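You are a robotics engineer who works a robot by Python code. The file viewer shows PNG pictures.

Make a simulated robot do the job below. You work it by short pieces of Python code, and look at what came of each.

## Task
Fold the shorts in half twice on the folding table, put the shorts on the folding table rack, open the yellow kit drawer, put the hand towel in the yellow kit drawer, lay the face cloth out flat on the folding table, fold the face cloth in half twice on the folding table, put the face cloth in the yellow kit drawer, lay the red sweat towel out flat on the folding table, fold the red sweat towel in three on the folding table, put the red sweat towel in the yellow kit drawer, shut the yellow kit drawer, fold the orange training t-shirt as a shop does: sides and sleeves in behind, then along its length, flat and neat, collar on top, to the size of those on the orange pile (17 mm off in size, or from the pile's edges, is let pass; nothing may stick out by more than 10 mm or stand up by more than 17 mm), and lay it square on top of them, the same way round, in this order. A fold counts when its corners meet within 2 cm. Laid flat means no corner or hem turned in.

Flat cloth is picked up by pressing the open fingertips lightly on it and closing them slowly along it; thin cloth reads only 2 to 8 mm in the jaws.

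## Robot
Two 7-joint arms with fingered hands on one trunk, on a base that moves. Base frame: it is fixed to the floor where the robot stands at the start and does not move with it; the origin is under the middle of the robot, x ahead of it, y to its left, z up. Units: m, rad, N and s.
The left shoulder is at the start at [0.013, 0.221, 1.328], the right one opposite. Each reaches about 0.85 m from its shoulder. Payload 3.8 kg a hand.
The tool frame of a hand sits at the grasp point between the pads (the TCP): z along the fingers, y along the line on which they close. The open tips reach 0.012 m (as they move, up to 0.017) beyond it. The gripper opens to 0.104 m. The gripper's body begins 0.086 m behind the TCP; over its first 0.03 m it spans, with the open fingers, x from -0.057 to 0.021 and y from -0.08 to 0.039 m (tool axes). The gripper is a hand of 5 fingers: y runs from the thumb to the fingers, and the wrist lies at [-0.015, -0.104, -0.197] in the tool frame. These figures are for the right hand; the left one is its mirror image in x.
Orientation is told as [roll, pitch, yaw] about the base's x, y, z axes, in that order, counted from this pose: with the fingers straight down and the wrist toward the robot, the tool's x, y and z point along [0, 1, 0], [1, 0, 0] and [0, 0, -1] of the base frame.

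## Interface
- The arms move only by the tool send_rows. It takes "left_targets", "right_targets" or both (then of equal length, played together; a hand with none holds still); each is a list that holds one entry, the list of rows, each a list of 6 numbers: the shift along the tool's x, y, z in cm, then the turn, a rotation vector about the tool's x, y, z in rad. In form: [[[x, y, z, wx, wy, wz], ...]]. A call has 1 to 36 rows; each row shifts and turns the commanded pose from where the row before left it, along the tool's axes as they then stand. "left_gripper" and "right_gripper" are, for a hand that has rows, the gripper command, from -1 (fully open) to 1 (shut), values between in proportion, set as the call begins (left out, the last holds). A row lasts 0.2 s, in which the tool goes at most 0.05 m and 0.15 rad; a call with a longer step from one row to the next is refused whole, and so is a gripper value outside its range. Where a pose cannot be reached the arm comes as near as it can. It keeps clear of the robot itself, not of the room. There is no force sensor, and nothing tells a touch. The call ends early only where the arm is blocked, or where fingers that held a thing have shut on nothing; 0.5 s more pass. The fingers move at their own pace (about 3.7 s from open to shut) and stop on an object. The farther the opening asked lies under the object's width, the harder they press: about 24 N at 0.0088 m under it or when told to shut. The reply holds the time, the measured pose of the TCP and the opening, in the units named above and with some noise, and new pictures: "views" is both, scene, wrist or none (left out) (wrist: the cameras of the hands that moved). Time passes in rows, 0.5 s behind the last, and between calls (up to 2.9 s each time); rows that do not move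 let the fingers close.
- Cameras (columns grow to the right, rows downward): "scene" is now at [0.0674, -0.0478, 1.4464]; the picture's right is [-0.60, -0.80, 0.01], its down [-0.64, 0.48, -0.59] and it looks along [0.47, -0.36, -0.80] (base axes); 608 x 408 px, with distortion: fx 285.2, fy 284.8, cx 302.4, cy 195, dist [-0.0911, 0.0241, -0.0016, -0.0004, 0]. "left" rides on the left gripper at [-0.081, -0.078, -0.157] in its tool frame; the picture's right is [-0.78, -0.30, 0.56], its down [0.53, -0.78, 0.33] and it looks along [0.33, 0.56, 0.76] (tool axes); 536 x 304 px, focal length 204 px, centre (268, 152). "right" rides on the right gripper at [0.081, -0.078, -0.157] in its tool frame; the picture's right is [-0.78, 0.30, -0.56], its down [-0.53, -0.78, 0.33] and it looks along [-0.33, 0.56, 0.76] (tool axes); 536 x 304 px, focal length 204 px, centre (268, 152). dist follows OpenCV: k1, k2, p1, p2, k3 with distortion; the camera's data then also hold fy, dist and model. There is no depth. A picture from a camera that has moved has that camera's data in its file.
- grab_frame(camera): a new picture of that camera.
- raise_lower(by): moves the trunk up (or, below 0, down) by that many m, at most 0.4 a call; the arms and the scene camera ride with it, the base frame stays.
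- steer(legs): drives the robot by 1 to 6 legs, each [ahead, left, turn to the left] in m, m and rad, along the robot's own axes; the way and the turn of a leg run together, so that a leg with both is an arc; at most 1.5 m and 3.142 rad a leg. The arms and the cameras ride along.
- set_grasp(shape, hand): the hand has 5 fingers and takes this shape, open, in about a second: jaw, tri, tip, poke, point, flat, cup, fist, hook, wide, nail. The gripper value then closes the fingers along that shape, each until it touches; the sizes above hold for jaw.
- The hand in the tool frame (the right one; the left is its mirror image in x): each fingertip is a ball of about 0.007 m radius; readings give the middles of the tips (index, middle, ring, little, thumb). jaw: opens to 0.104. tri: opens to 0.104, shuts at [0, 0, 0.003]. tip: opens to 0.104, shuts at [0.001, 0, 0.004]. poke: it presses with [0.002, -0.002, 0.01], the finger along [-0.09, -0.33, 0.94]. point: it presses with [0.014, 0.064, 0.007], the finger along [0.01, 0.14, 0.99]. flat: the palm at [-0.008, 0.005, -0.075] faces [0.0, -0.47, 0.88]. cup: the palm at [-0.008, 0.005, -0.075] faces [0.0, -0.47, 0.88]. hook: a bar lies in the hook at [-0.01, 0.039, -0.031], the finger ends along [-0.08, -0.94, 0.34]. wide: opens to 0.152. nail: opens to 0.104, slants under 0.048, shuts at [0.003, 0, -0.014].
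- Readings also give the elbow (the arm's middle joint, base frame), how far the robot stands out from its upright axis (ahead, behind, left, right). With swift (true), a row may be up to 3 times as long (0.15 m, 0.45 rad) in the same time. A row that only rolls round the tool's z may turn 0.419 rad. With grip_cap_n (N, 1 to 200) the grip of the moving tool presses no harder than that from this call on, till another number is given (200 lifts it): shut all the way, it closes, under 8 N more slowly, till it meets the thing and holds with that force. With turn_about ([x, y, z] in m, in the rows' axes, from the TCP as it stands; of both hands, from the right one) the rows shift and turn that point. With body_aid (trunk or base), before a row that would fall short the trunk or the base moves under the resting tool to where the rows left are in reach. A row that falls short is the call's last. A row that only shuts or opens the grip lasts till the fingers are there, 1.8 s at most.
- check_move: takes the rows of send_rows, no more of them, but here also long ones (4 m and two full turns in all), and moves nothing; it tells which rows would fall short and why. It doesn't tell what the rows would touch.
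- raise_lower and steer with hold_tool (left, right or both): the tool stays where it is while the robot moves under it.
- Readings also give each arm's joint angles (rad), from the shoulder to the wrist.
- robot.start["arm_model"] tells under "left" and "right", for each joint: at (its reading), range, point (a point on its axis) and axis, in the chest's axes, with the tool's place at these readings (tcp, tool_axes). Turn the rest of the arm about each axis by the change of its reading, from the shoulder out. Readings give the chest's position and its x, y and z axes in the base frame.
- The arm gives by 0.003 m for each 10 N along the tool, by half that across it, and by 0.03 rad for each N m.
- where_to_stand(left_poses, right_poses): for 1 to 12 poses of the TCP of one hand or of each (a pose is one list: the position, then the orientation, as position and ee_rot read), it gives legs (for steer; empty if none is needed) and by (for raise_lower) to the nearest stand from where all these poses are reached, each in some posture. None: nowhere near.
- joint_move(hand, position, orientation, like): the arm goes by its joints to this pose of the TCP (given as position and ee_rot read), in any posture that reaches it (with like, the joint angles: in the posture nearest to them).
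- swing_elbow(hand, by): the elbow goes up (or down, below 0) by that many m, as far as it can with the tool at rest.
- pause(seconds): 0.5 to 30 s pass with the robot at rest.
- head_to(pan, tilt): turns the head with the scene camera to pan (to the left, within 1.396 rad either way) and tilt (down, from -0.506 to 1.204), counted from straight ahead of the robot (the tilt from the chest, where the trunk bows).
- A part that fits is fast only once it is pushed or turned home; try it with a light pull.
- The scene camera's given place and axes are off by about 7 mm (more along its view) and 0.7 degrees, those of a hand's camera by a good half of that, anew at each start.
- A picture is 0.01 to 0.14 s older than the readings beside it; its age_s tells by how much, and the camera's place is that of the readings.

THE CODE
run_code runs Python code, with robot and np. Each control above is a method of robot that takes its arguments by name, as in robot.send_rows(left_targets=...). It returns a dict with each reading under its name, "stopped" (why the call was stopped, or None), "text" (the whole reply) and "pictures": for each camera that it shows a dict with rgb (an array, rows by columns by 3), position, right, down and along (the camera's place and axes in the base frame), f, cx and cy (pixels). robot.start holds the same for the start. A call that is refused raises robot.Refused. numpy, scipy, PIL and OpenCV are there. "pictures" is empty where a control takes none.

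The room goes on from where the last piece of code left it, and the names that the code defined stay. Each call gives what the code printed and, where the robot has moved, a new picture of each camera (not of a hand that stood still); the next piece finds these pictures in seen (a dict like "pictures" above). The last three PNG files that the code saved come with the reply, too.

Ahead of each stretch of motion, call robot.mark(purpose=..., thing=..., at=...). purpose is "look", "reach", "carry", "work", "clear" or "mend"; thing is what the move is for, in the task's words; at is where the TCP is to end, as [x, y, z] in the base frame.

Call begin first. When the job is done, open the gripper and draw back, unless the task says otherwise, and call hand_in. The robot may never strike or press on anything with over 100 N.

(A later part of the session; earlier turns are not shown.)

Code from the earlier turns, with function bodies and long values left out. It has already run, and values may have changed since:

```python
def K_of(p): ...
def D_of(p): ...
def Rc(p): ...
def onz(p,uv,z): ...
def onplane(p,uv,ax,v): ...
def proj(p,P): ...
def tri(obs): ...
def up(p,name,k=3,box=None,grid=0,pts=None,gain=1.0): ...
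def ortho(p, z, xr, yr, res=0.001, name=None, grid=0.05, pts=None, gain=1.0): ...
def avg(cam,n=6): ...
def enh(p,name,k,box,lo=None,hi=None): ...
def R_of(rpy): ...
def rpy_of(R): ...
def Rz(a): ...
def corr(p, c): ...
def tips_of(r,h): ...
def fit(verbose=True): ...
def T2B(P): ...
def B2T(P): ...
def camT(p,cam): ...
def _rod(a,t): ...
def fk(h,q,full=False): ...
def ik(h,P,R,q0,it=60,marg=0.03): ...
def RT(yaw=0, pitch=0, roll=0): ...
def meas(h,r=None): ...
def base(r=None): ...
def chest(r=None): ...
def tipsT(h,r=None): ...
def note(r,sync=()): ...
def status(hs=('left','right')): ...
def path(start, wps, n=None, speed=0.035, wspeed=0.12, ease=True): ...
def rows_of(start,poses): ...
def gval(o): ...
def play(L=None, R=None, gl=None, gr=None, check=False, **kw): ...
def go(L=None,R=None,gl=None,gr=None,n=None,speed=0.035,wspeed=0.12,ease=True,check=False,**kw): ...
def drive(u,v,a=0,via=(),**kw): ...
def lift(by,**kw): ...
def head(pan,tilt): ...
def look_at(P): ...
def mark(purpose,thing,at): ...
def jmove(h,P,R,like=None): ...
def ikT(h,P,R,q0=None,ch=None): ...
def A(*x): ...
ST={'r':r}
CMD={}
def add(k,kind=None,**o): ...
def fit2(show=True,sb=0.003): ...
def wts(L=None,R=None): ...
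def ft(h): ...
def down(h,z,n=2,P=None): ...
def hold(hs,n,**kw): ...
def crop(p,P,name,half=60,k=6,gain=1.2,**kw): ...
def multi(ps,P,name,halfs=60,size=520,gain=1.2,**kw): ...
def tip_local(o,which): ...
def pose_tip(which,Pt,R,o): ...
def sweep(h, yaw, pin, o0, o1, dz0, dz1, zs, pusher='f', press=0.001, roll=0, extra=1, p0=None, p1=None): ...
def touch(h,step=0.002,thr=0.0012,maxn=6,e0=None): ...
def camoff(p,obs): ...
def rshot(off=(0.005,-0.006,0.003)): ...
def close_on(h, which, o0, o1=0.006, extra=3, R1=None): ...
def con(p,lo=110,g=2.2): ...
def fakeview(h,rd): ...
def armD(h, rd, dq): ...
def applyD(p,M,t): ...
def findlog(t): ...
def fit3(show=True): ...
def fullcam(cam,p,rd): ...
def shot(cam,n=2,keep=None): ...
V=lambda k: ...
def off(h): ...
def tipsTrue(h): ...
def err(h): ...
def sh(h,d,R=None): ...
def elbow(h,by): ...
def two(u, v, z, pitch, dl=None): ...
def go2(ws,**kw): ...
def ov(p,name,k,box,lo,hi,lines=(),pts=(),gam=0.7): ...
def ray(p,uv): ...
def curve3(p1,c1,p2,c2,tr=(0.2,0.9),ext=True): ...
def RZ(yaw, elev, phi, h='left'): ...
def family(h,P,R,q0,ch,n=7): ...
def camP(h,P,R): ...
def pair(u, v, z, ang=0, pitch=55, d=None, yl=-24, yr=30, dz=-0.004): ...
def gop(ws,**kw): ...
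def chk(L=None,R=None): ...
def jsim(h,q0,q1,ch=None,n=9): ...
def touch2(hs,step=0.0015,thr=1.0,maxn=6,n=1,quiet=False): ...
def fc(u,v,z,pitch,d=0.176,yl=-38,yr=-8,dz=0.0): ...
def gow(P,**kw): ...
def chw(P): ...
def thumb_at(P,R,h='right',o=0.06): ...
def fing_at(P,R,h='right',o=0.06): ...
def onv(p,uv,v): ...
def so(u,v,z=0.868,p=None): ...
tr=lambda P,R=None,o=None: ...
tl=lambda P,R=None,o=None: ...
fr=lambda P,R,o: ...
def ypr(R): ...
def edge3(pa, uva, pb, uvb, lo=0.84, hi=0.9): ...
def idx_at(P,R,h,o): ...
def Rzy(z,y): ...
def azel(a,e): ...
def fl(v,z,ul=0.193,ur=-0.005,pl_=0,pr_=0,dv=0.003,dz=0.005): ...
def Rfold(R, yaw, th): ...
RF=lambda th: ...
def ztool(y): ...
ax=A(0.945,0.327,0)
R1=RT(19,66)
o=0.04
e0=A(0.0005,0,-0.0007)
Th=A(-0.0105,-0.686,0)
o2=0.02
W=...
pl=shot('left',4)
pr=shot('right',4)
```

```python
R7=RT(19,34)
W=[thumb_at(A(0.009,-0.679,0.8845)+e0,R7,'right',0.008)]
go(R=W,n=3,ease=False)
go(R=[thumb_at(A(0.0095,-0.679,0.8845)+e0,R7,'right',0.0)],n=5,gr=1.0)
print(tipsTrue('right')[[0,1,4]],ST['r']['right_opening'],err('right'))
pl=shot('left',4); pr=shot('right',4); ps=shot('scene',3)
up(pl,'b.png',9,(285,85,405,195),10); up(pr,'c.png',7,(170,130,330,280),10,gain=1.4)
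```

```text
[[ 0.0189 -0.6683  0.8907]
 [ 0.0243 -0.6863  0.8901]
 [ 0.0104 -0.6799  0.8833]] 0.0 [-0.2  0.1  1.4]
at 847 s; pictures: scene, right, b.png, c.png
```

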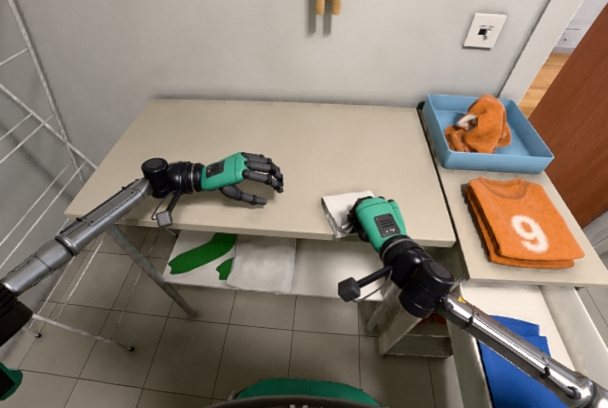

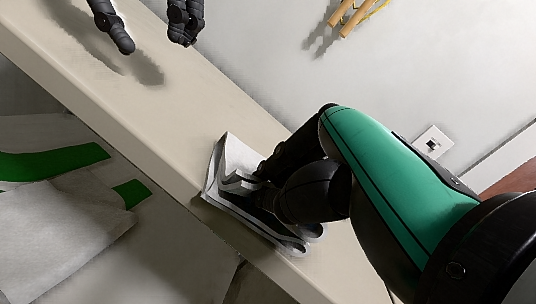

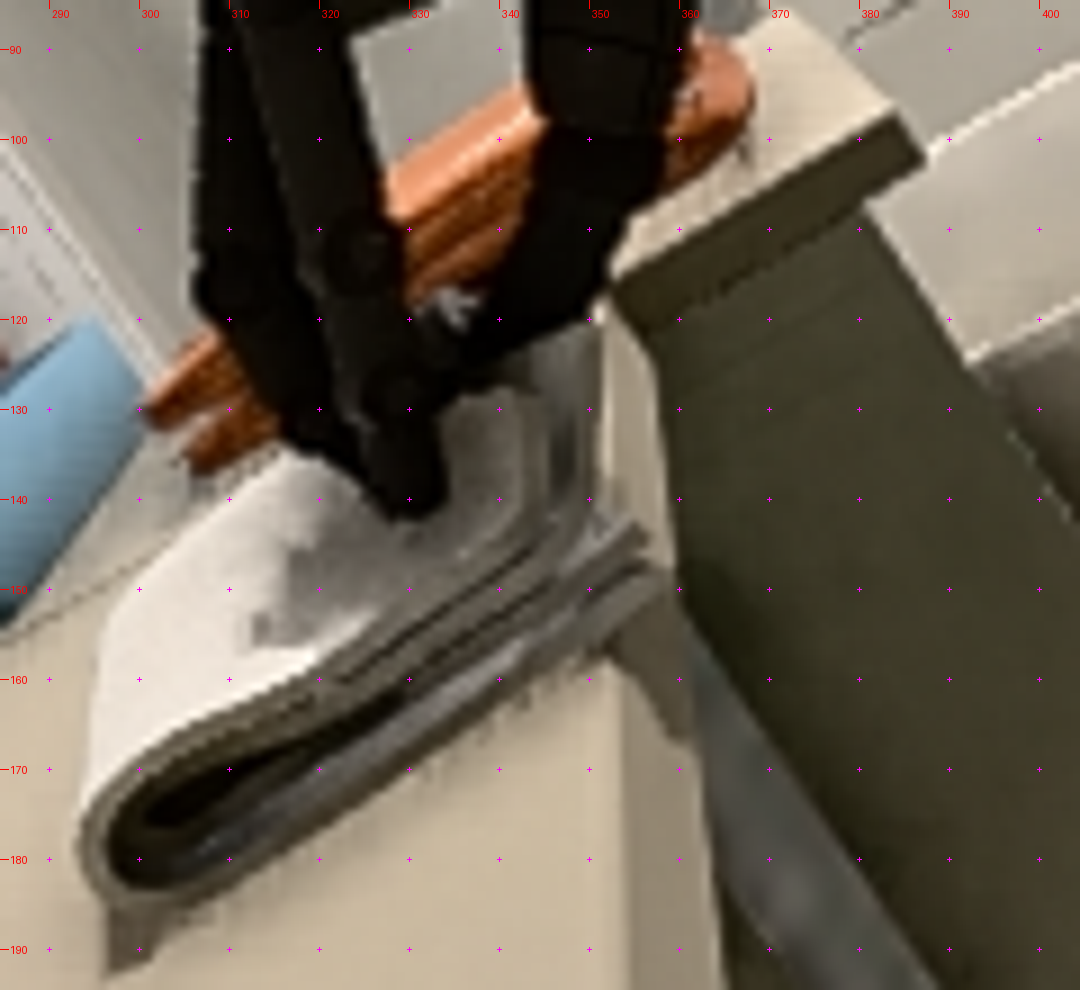

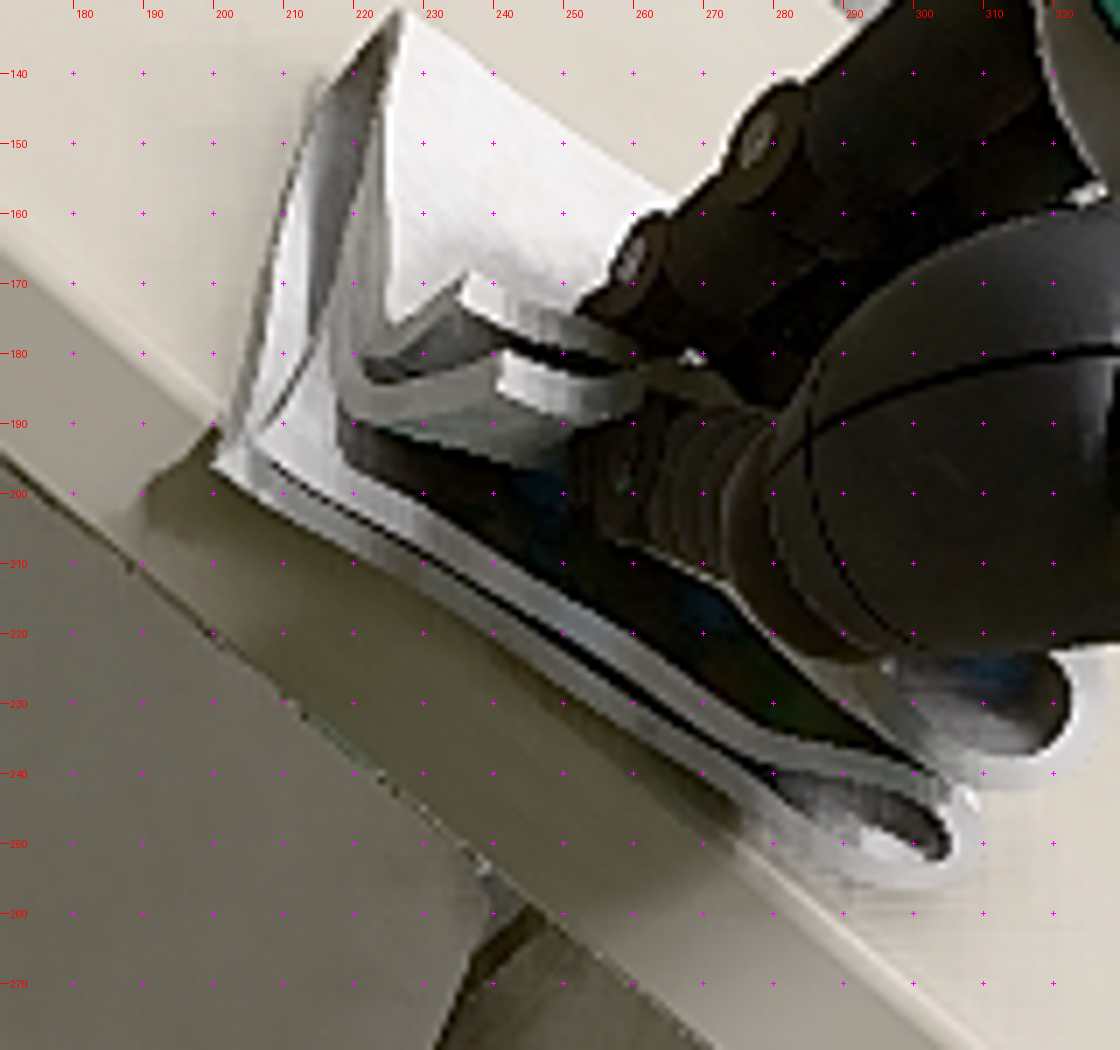

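```python
P0=CMD['right'][0].copy()
W=[(P0+0.012*ax+A(0,0,0.022),RT(20,36)),(P0+0.030*ax+A(0,0,0.034),RT(21,38)),(P0+0.029*ax+A(0,0,0.015),RT(21,36)),(P0+0.020*ax+A(0,0,0.001),RT(21,34))]
if chk(R=W):
    mark('work','face cloth',W[-1][0])
    go(R=W,speed=0.010)
    print(tipsTrue('right')[[0,1,4]],err('right'))
    pl=shot('left',4); pr=shot('right',4); ps=shot('scene',3)
    up(pl,'b.png',9,(275,95,395,205),10); up(pr,'c.png',6,(170,120,340,290),10,gain=1.4)
```

```text
every row is in reach
[[ 0.0379 -0.6619  0.8921]
 [ 0.0437 -0.6796  0.8911]
 [ 0.0298 -0.6738  0.8846]] [ 0.1 -0.1  1.7]
at 850 s; pictures: scene, right, b.png, c.png
```

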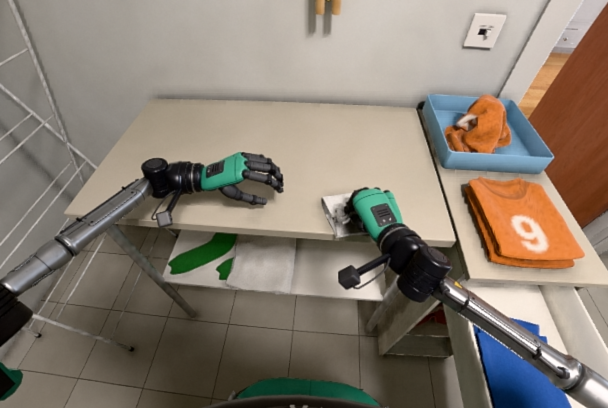

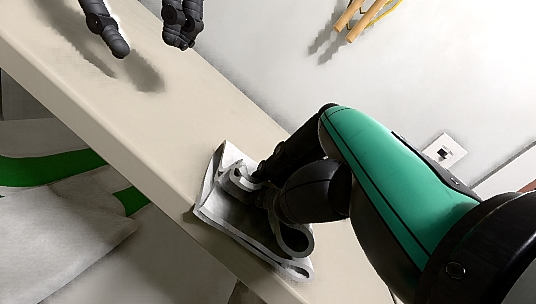

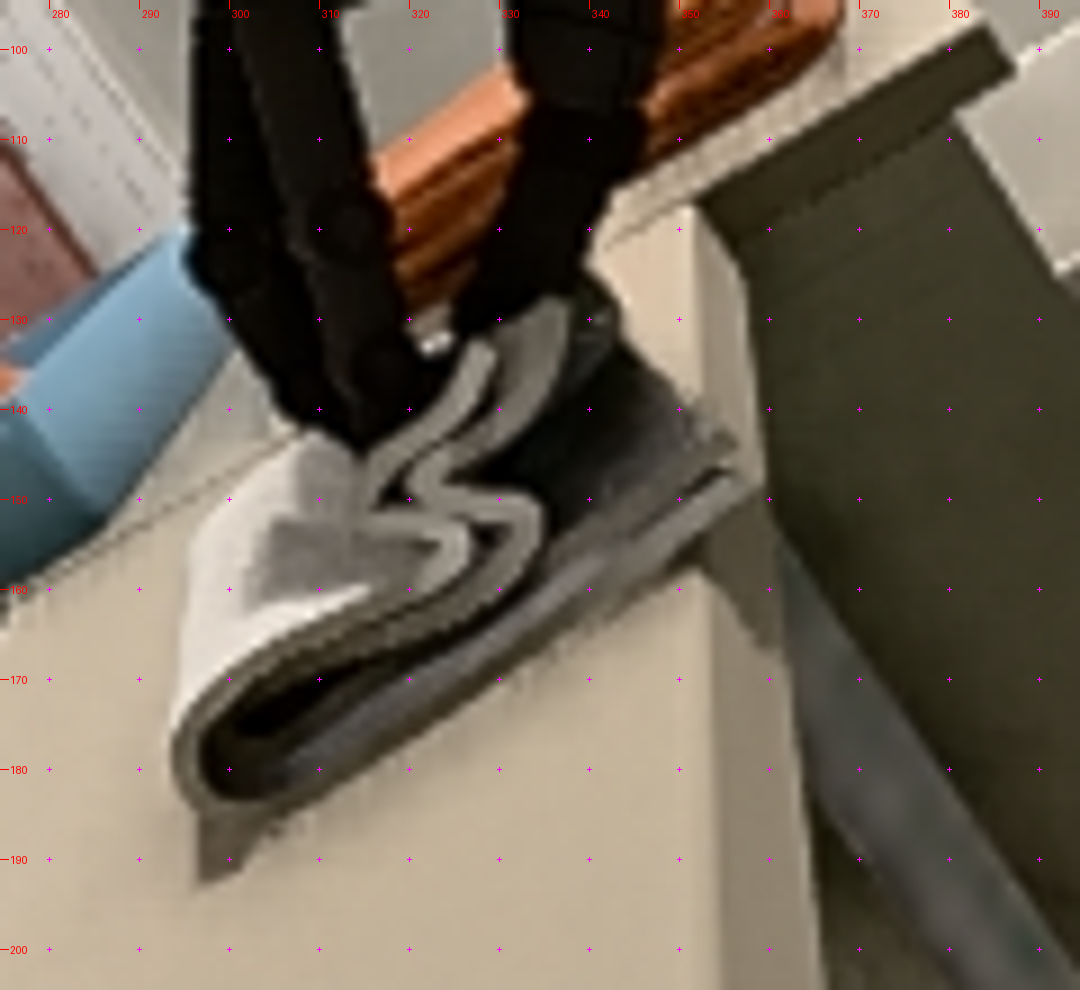

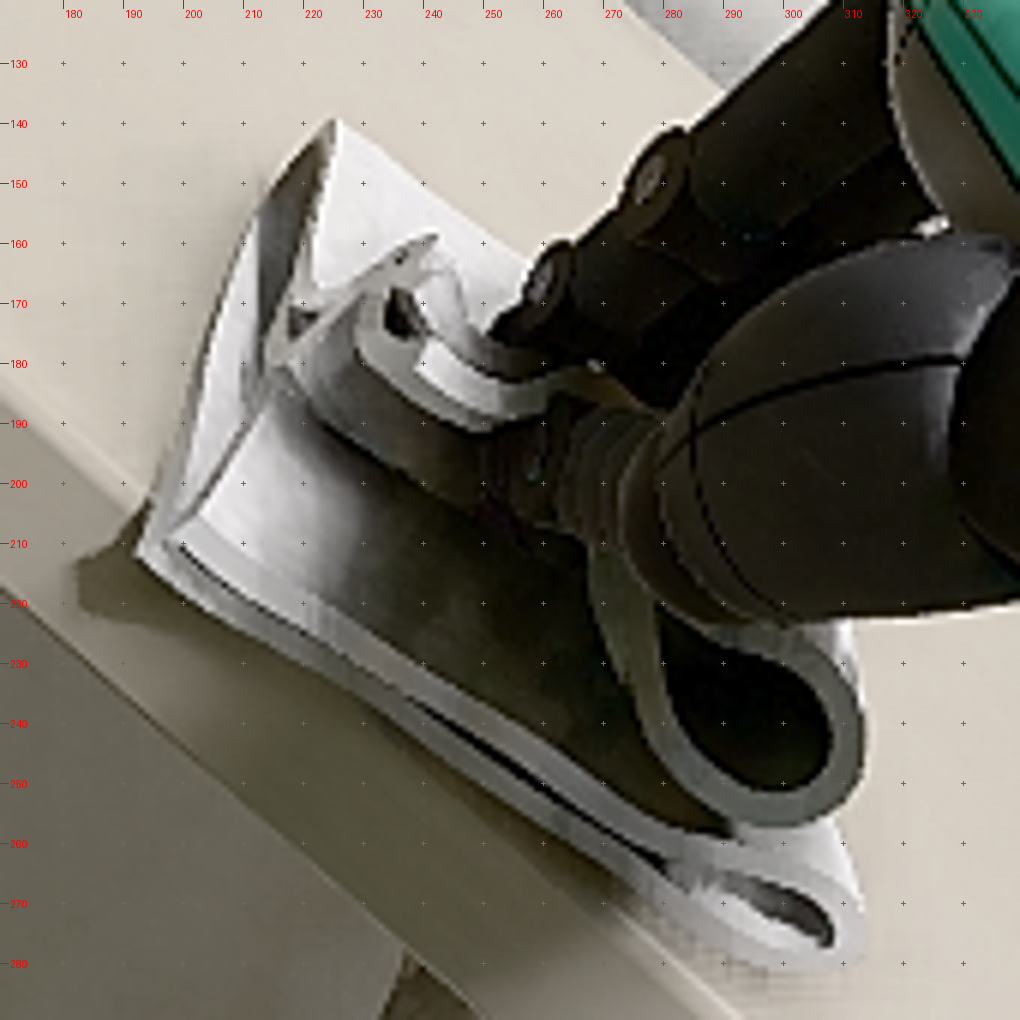

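```python
status(['left','right'])
import inspect
pl=shot('left',4); ps=shot('scene',4); pr=shot('right',4)
up(pl,'a.png',6,(255,75,415,225))
up(ps,'b.png',2)
up(pr,'c.png',2)
```

```text
t 849.9 base [-0.4351 -0.6094  0.0045] chest [-0.4515 -0.6117  1.2429] trunk [-0.314, 0.142] out [0.54, 0.34, 0.48, 0.47]
  left [ 0.0489 -0.5001  0.9205] err [-1.1274 -0.0965  0.5   ] mm [-0.     0.001  0.002] open 0.0396 q [0.553, 0.752, -0.719, 1.344, 2.463, -1.063, -1.728] elb [-0.2851 -0.2054  1.0529]
  right [ 0.0326 -0.6715  0.891 ] err [ 0.1186 -0.0997  1.6507] mm [ 0.004 -0.006 -0.002] open 0.0 q [0.19, 0.716, -0.81, 2.068, -0.396, -0.649, 1.061] elb [-0.3583 -1.0077  1.0108]
at 850 s; pictures: a.png, b.png, c.png
```

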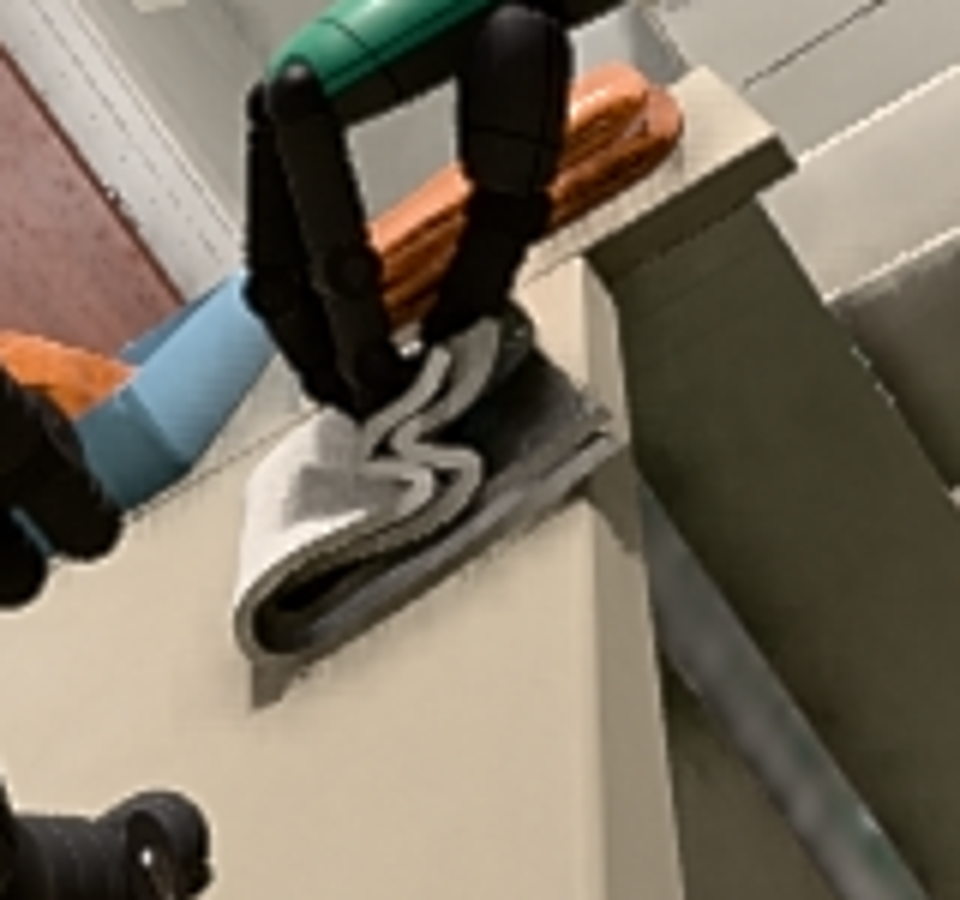

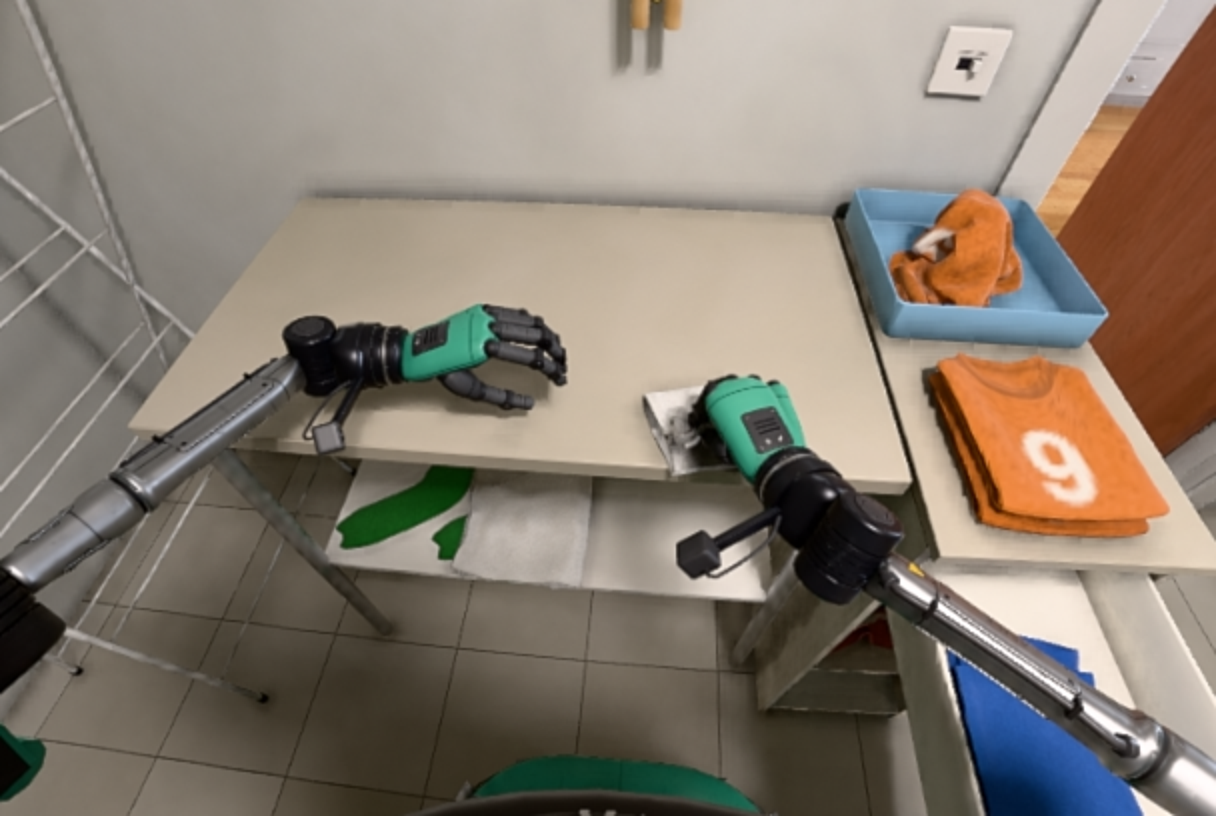

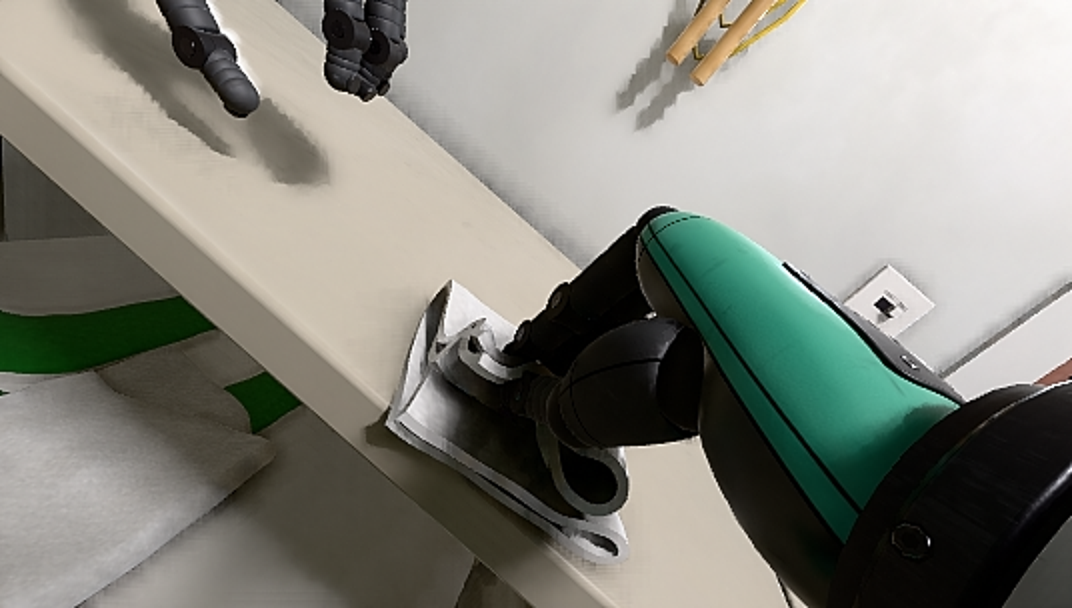

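```python
P0=A([0.016,-0.678,0]); ax=A([0.945,0.327,0])
def PS(s,h): return P0+(s-0.0156)*ax+A([0,0,0.8635+h])
wps=[(PS(0.058,0.066),RT(21,28)),(PS(0.10,0.083),RT(21,16)),(PS(0.135,0.062),RT(21,4))]
print(chk(R=wps))
mark('work','face cloth',PS(0.135,0.062))
go(R=wps,speed=0.016)
status(['right'])
pl=shot('left',4); ps=shot('scene',4); pr=shot('right',4)
up(pl,'a.png',6,(235,65,395,215))
up(ps,'b.png',5,(280,140,440,280))
up(pr,'c.png',2)
```

```text
Traceback (most recent call last):
  File "code305", line 4, in <module>
    print(chk(R=wps))
          ~~~^^^^^^^
  File "code137", line 6, in chk
    if w is not None: a[h+'_targets']=[rows_of(CMD[h],w).tolist()]
                                       ~~~~~~~^^^^^^^^^^
ValueError: matmul: Input operand 1 has a mismatch in its core dimension 0, with gufunc signature (n?,k),(k,m?)->(n?,m?) (size 1 is different from 3)
at 850 s; pictures: none, as the robot has not moved
```

```python
import types
used=set()
for k,v in list(globals().items()):
    if isinstance(v,types.FunctionType) and v.__globals__ is globals():
        used|={n for n in v.__code__.co_names if n in globals()}
print(sorted(used))
P0=A(0.016,-0.678,0); ax=A(0.945,0.327,0)
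def PS(s,h): return P0+(s-0.0156)*ax+A(0,0,0.8635+h)
wps=[(PS(0.058,0.066),RT(21,28)),(PS(0.10,0.083),RT(21,16)),(PS(0.135,0.062),RT(21,4))]
ok=chk(R=wps); print(ok)
if ok:
    mark('work','face cloth',PS(0.135,0.062))
    go(R=wps,speed=0.016)
    status(['right'])
    pl=shot('left',4); ps=shot('scene',4); pr=shot('right',4)
    up(pl,'a.png',6,(235,65,395,215))
    up(ps,'b.png',5,(280,140,440,280))
    up(pr,'c.png',2)
```

```text
['A', 'AM', 'B2T', 'CAL', 'CMD', 'DQ', 'DV', 'D_of', 'FT', 'GL', 'GR', 'Image', 'ImageDraw', 'KNOWN', 'K_of', 'LOG', 'P0', 'POSE', 'PT', 'PchipInterpolator', 'R0m', 'R1', 'RAW', 'RL', 'RR', 'RT', 'R_of', 'Rc', 'Rfold', 'Rot', 'Rz', 'ST', 'STAND', 'Slerp', 'T', 'T2B', 'TH', 'TO', 'VK', 'ZT', '_AX', '_PT', '_rod', 'applyD', 'armD', 'ax', 'base', 'chest', 'chk', 'corr', 'crop', 'cv2', 'down', 'err', 'fing_at', 'fk', 'fullcam', 'go', 'head', 'ik', 'least_squares', 'mark', 'meas', 'note', 'np', 'oL', 'oR', 'off', 'onz', 'pair', 'path', 'pl', 'play', 'pose_tip', 'proj', 'ps', 'pts', 'r_', 'ray', 'robot', 'rows_of', 'rpy_of', 'sc', 'shot', 'st', 'thumb_at', 'time', 'tip_local', 'tipsT', 'tips_of', 'tri', 'up', 'views', 'x']
every row is in reach
True
t 852.4 base [-0.4351 -0.6093  0.0045] chest [-0.4511 -0.6117  1.2427] trunk [-0.314, 0.142] out [0.61, 0.34, 0.48, 0.4]
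  right [ 0.1287 -0.639   0.9268] err [-0.1802 -0.0918  1.3   ] mm [-0.002  0.001 -0.005] open 0.0 q [0.873, 0.433, -0.956, 1.614, 0.525, -1.171, 0.565] elb [-0.1981 -0.9327  1.065 ]
at 852 s; pictures: scene, right, a.png, b.png, c.png
```

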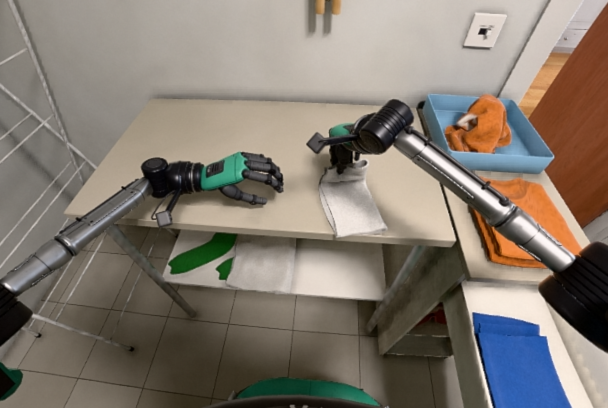

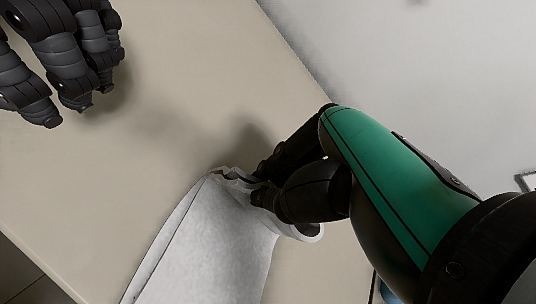

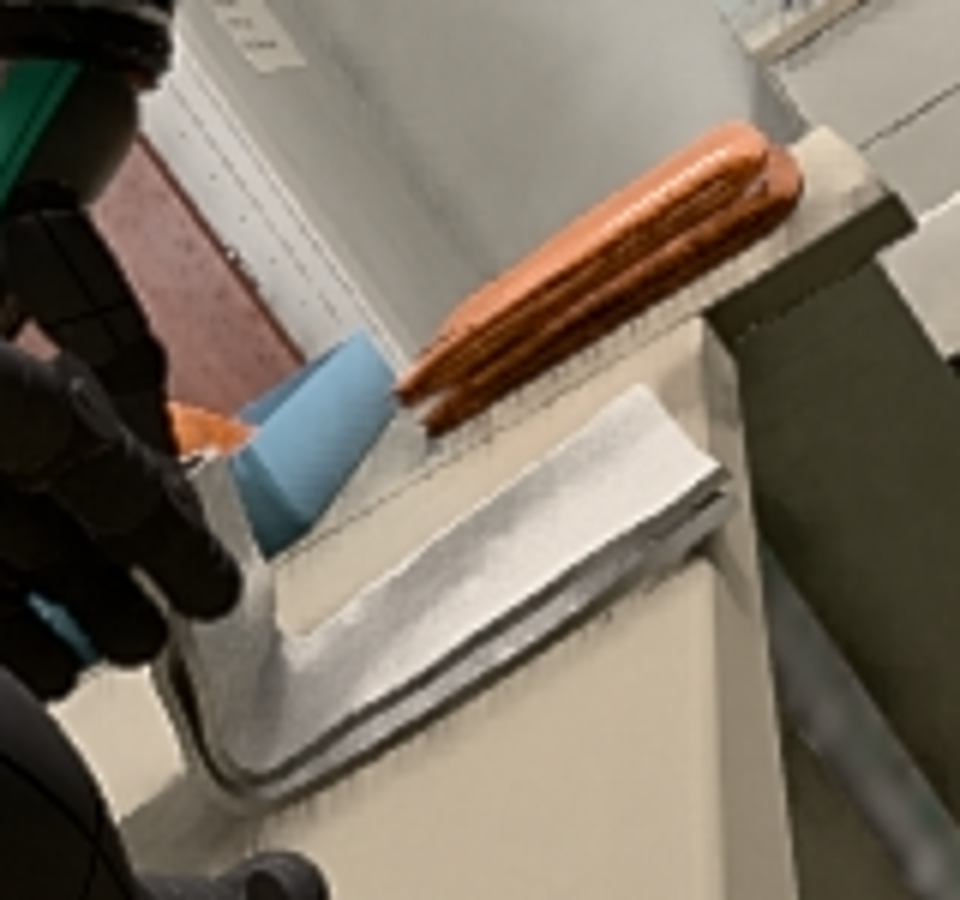

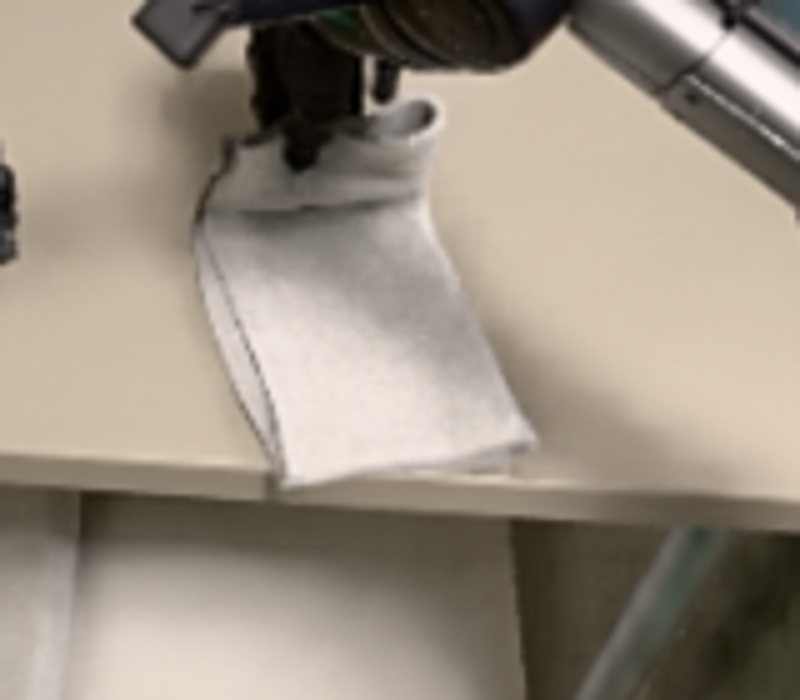

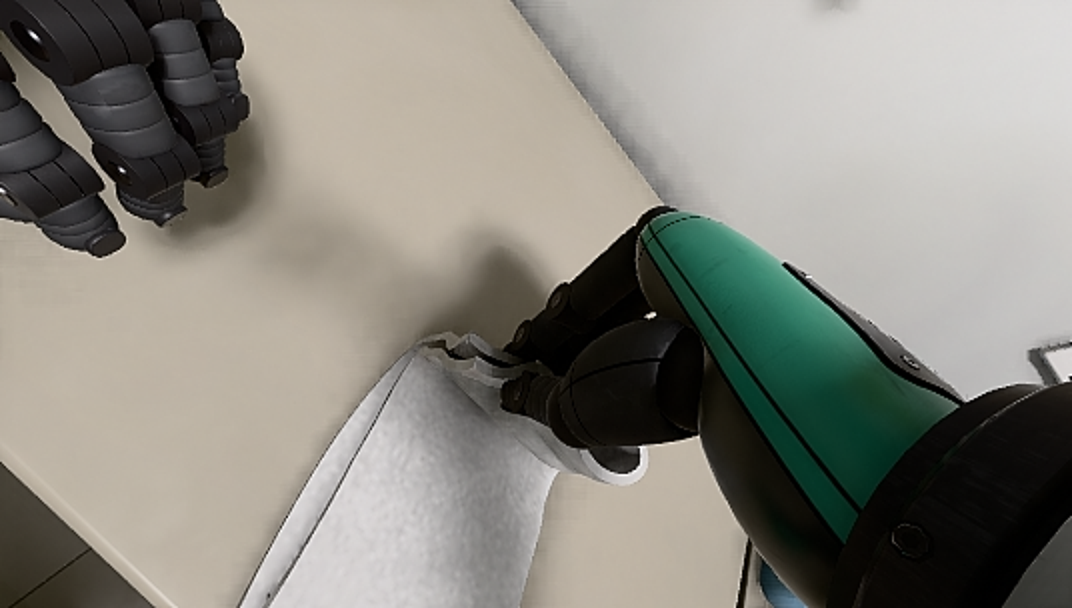

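```python
up(ps,'b.png',8,(305,150,405,250),grid=10)
ortho(ps,0.868,(-0.04,0.18),(-0.78,-0.58),0.00025,'a.png',0.02)
up(pl,'c.png',8,(245,115,365,215),grid=10)
print(tipsTrue('right'))
```

```text
[[ 0.1333 -0.6312  0.9251]
 [ 0.1387 -0.6491  0.9248]
 [ 0.14   -0.666   0.9293]
 [ 0.1467 -0.6782  0.9413]
 [ 0.1232 -0.6438  0.9247]]
at 852 s; pictures: b.png, a.png, c.png
```

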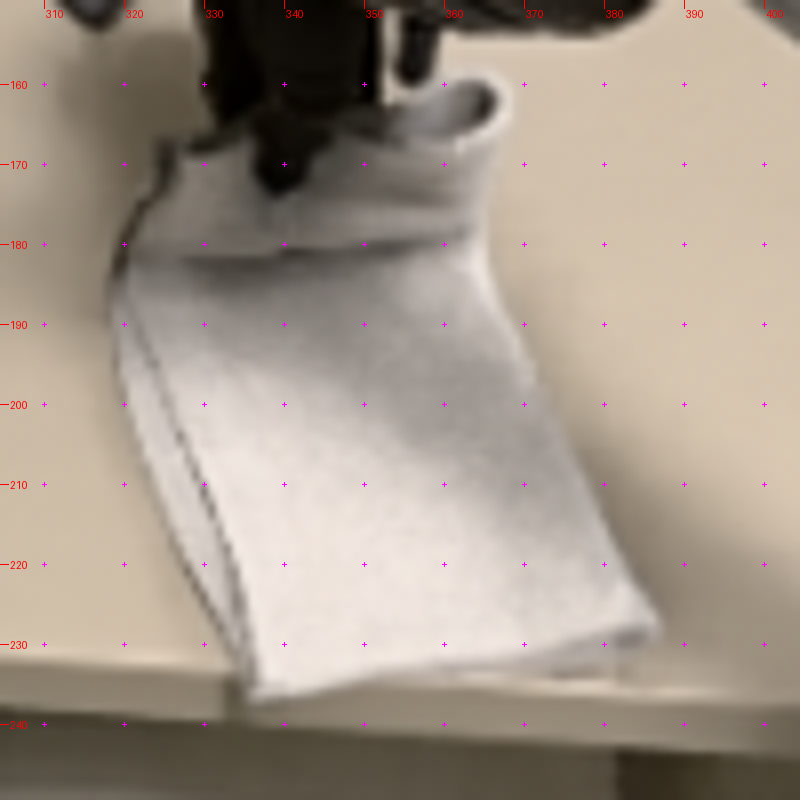

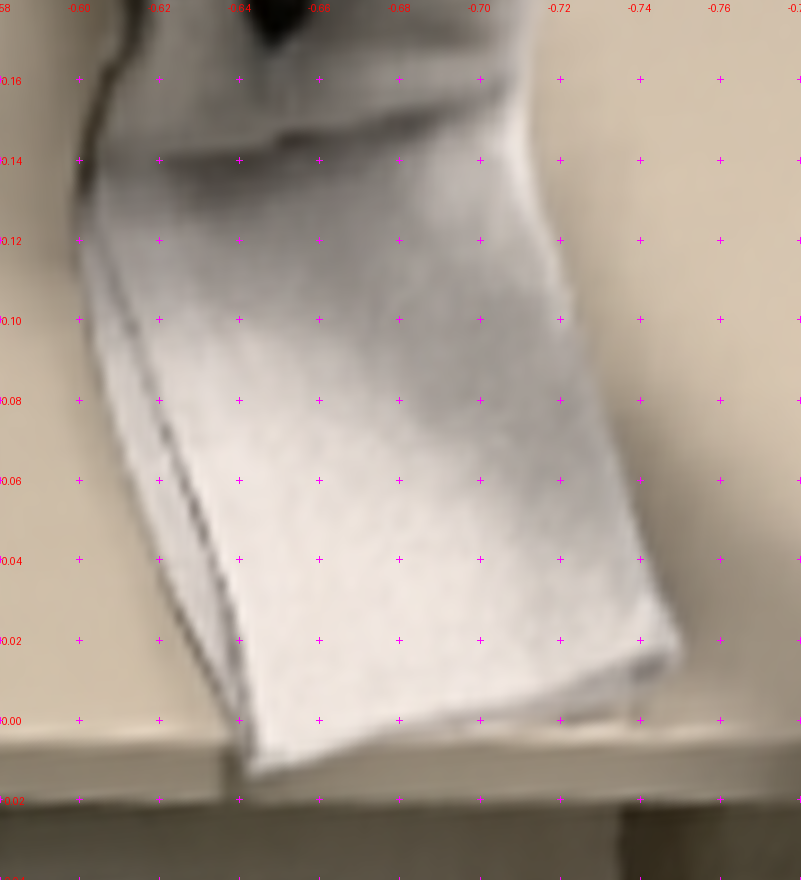

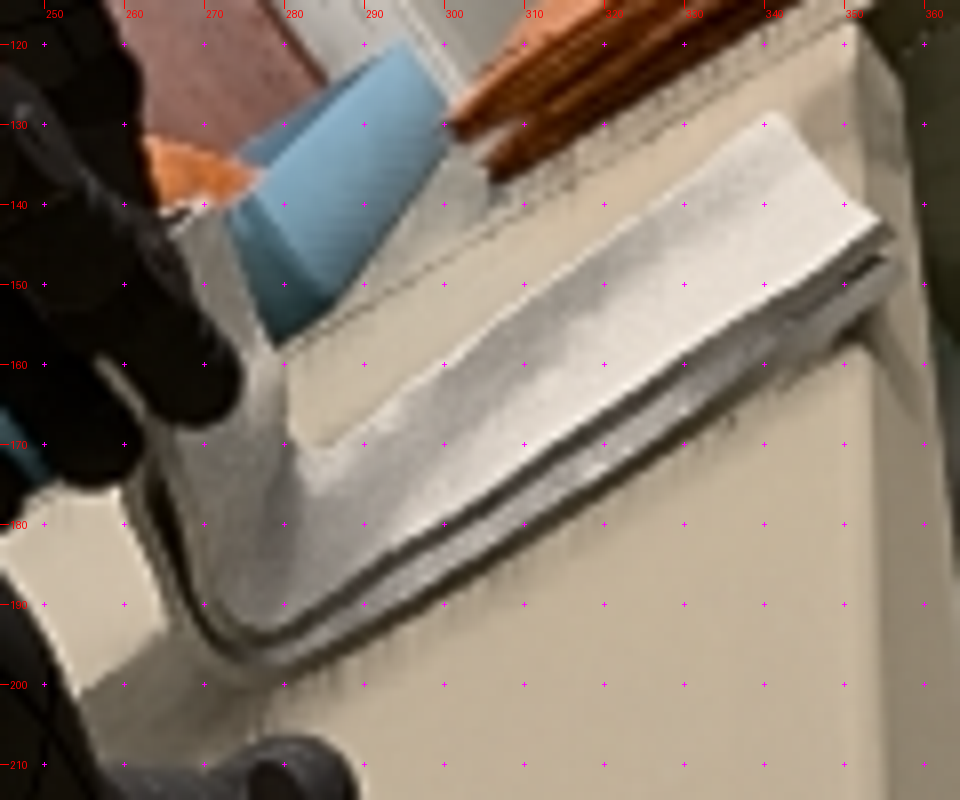

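```python
up(pr,'a.png',8,(195,150,335,255),grid=10,gain=1.3)
def depthpt(p,uv,z): return onz(p,uv,z)
for z in (0.925,0.93,0.935,0.94,0.945):
    print(z,'scene hem',onz(ps,(325,167.5),z),'R hem',onz(pr,(209,173),z),'scene tube',onz(ps,(366.5,162.5),z),'R tube',onz(pr,(324,231),z))
```

```text
0.925 scene hem [ 0.1302 -0.6119  0.925 ] R hem [ 0.1026 -0.6005  0.925 ] scene tube [ 0.154  -0.7055  0.925 ] R tube [ 0.1571 -0.7217  0.925 ]
0.93 scene hem [ 0.1251 -0.6118  0.93  ] R hem [ 0.0999 -0.6005  0.93  ] scene tube [ 0.1486 -0.7044  0.93  ] R tube [ 0.1526 -0.7176  0.93  ]
0.935 scene hem [ 0.1199 -0.6117  0.935 ] R hem [ 0.0972 -0.6005  0.935 ] scene tube [ 0.1432 -0.7032  0.935 ] R tube [ 0.1481 -0.7135  0.935 ]
0.94 scene hem [ 0.1148 -0.6116  0.94  ] R hem [ 0.0946 -0.6005  0.94  ] scene tube [ 0.1378 -0.7021  0.94  ] R tube [ 0.1436 -0.7094  0.94  ]
0.945 scene hem [ 0.1096 -0.6116  0.945 ] R hem [ 0.0919 -0.6004  0.945 ] scene tube [ 0.1324 -0.701   0.945 ] R tube [ 0.1391 -0.7053  0.945 ]
at 852 s; pictures: a.png
```

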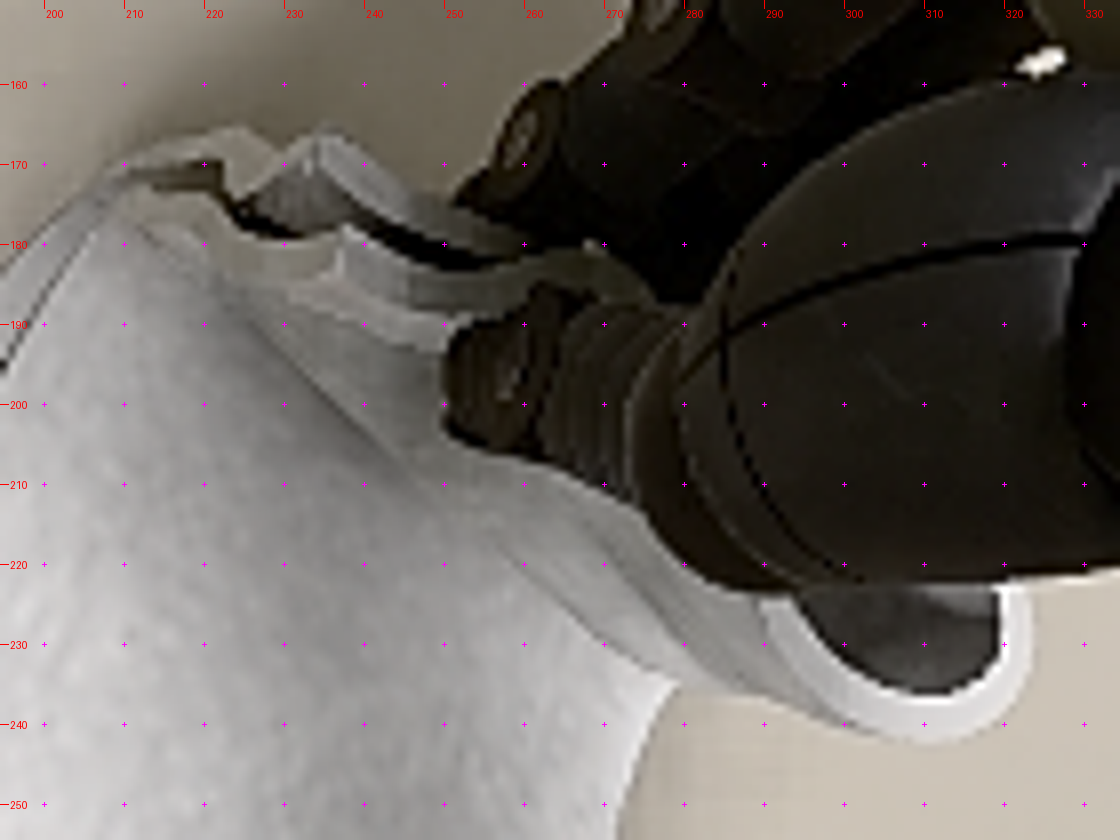

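```python
print('inner hem',tri([(ps,(325.7,169.5)),(pr,(237,182))]))
print('outer hem',tri([(ps,(325,167)),(pr,(234,169))]))
print('tube',tri([(ps,(366.5,162.5)),(pr,(323,233))]))
for z in (0.925,0.93,0.935,0.94,0.945):
    print(z,onz(pr,(237,182),z),onz(pr,(234,169),z), proj(ps,onz(pr,(237,182),z)), proj(ps,onz(pr,(234,169),z)))
```

```text
inner hem (array([ 0.099 , -0.6153,  0.951 ]), [array([ 1.1, -0.4]), array([-3.1, -1.4])])
outer hem (array([ 0.1072, -0.6106,  0.9486]), [array([-0.4,  0.1]), array([1. , 0.7])])
tube (array([ 0.1314, -0.7009,  0.9483]), [array([ 0.2, -0.8]), array([-1.9,  0.9])])
0.925 [ 0.1165 -0.6213  0.925 ] [ 0.1227 -0.6115  0.925 ] [329.073  172.0938] [324.7012 169.8749]
0.93 [ 0.1134 -0.6206  0.93  ] [ 0.1193 -0.6111  0.93  ] [328.8498 171.4763] [324.5868 169.3163]
0.935 [ 0.1102 -0.6199  0.935 ] [ 0.116  -0.6107  0.935 ] [328.6223 170.8473] [324.4702 168.7469]
0.94 [ 0.1071 -0.6191  0.94  ] [ 0.1126 -0.6103  0.94  ] [328.3905 170.2063] [324.3512 168.1666]
0.945 [ 0.104  -0.6184  0.945 ] [ 0.1093 -0.6099  0.945 ] [328.1543 169.553 ] [324.23   167.5749]
at 852 s; pictures: none, as the robot has not moved
```

```python
wps=[(PS(0.102,0.071),RT(20,20)),(PS(0.068,0.053),RT(20,36)),(PS(0.042,0.029),RT(20,48))]
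ok=chk(R=wps)
if ok:
    mark('work','face cloth',wps[-1][0])
    go(R=wps,speed=0.013)
    status(['right'])
    pl=shot('left',4); ps=shot('scene',4); pr=shot('right',4)
    up(pl,'a.png',8,(265,105,385,205),grid=10)
    up(ps,'b.png',8,(305,160,405,260),grid=10)
    up(pr,'c.png',6,(175,120,345,290),grid=10,gain=1.3)
```

```text
every row is in reach
t 854.9 base [-0.4351 -0.6093  0.0045] chest [-0.4513 -0.6116  1.2431] trunk [-0.314, 0.142] out [0.54, 0.34, 0.48, 0.43]
  right [ 0.0403 -0.6694  0.8935] err [-0.6261 -0.0334  1.    ] mm [-0.003  0.001 -0.003] open 0.0 q [-0.026, 0.546, -0.639, 1.967, -1.005, -0.396, 1.4] elb [-0.4074 -0.9697  0.9811]
at 855 s; pictures: scene, right, a.png, b.png, c.png
```

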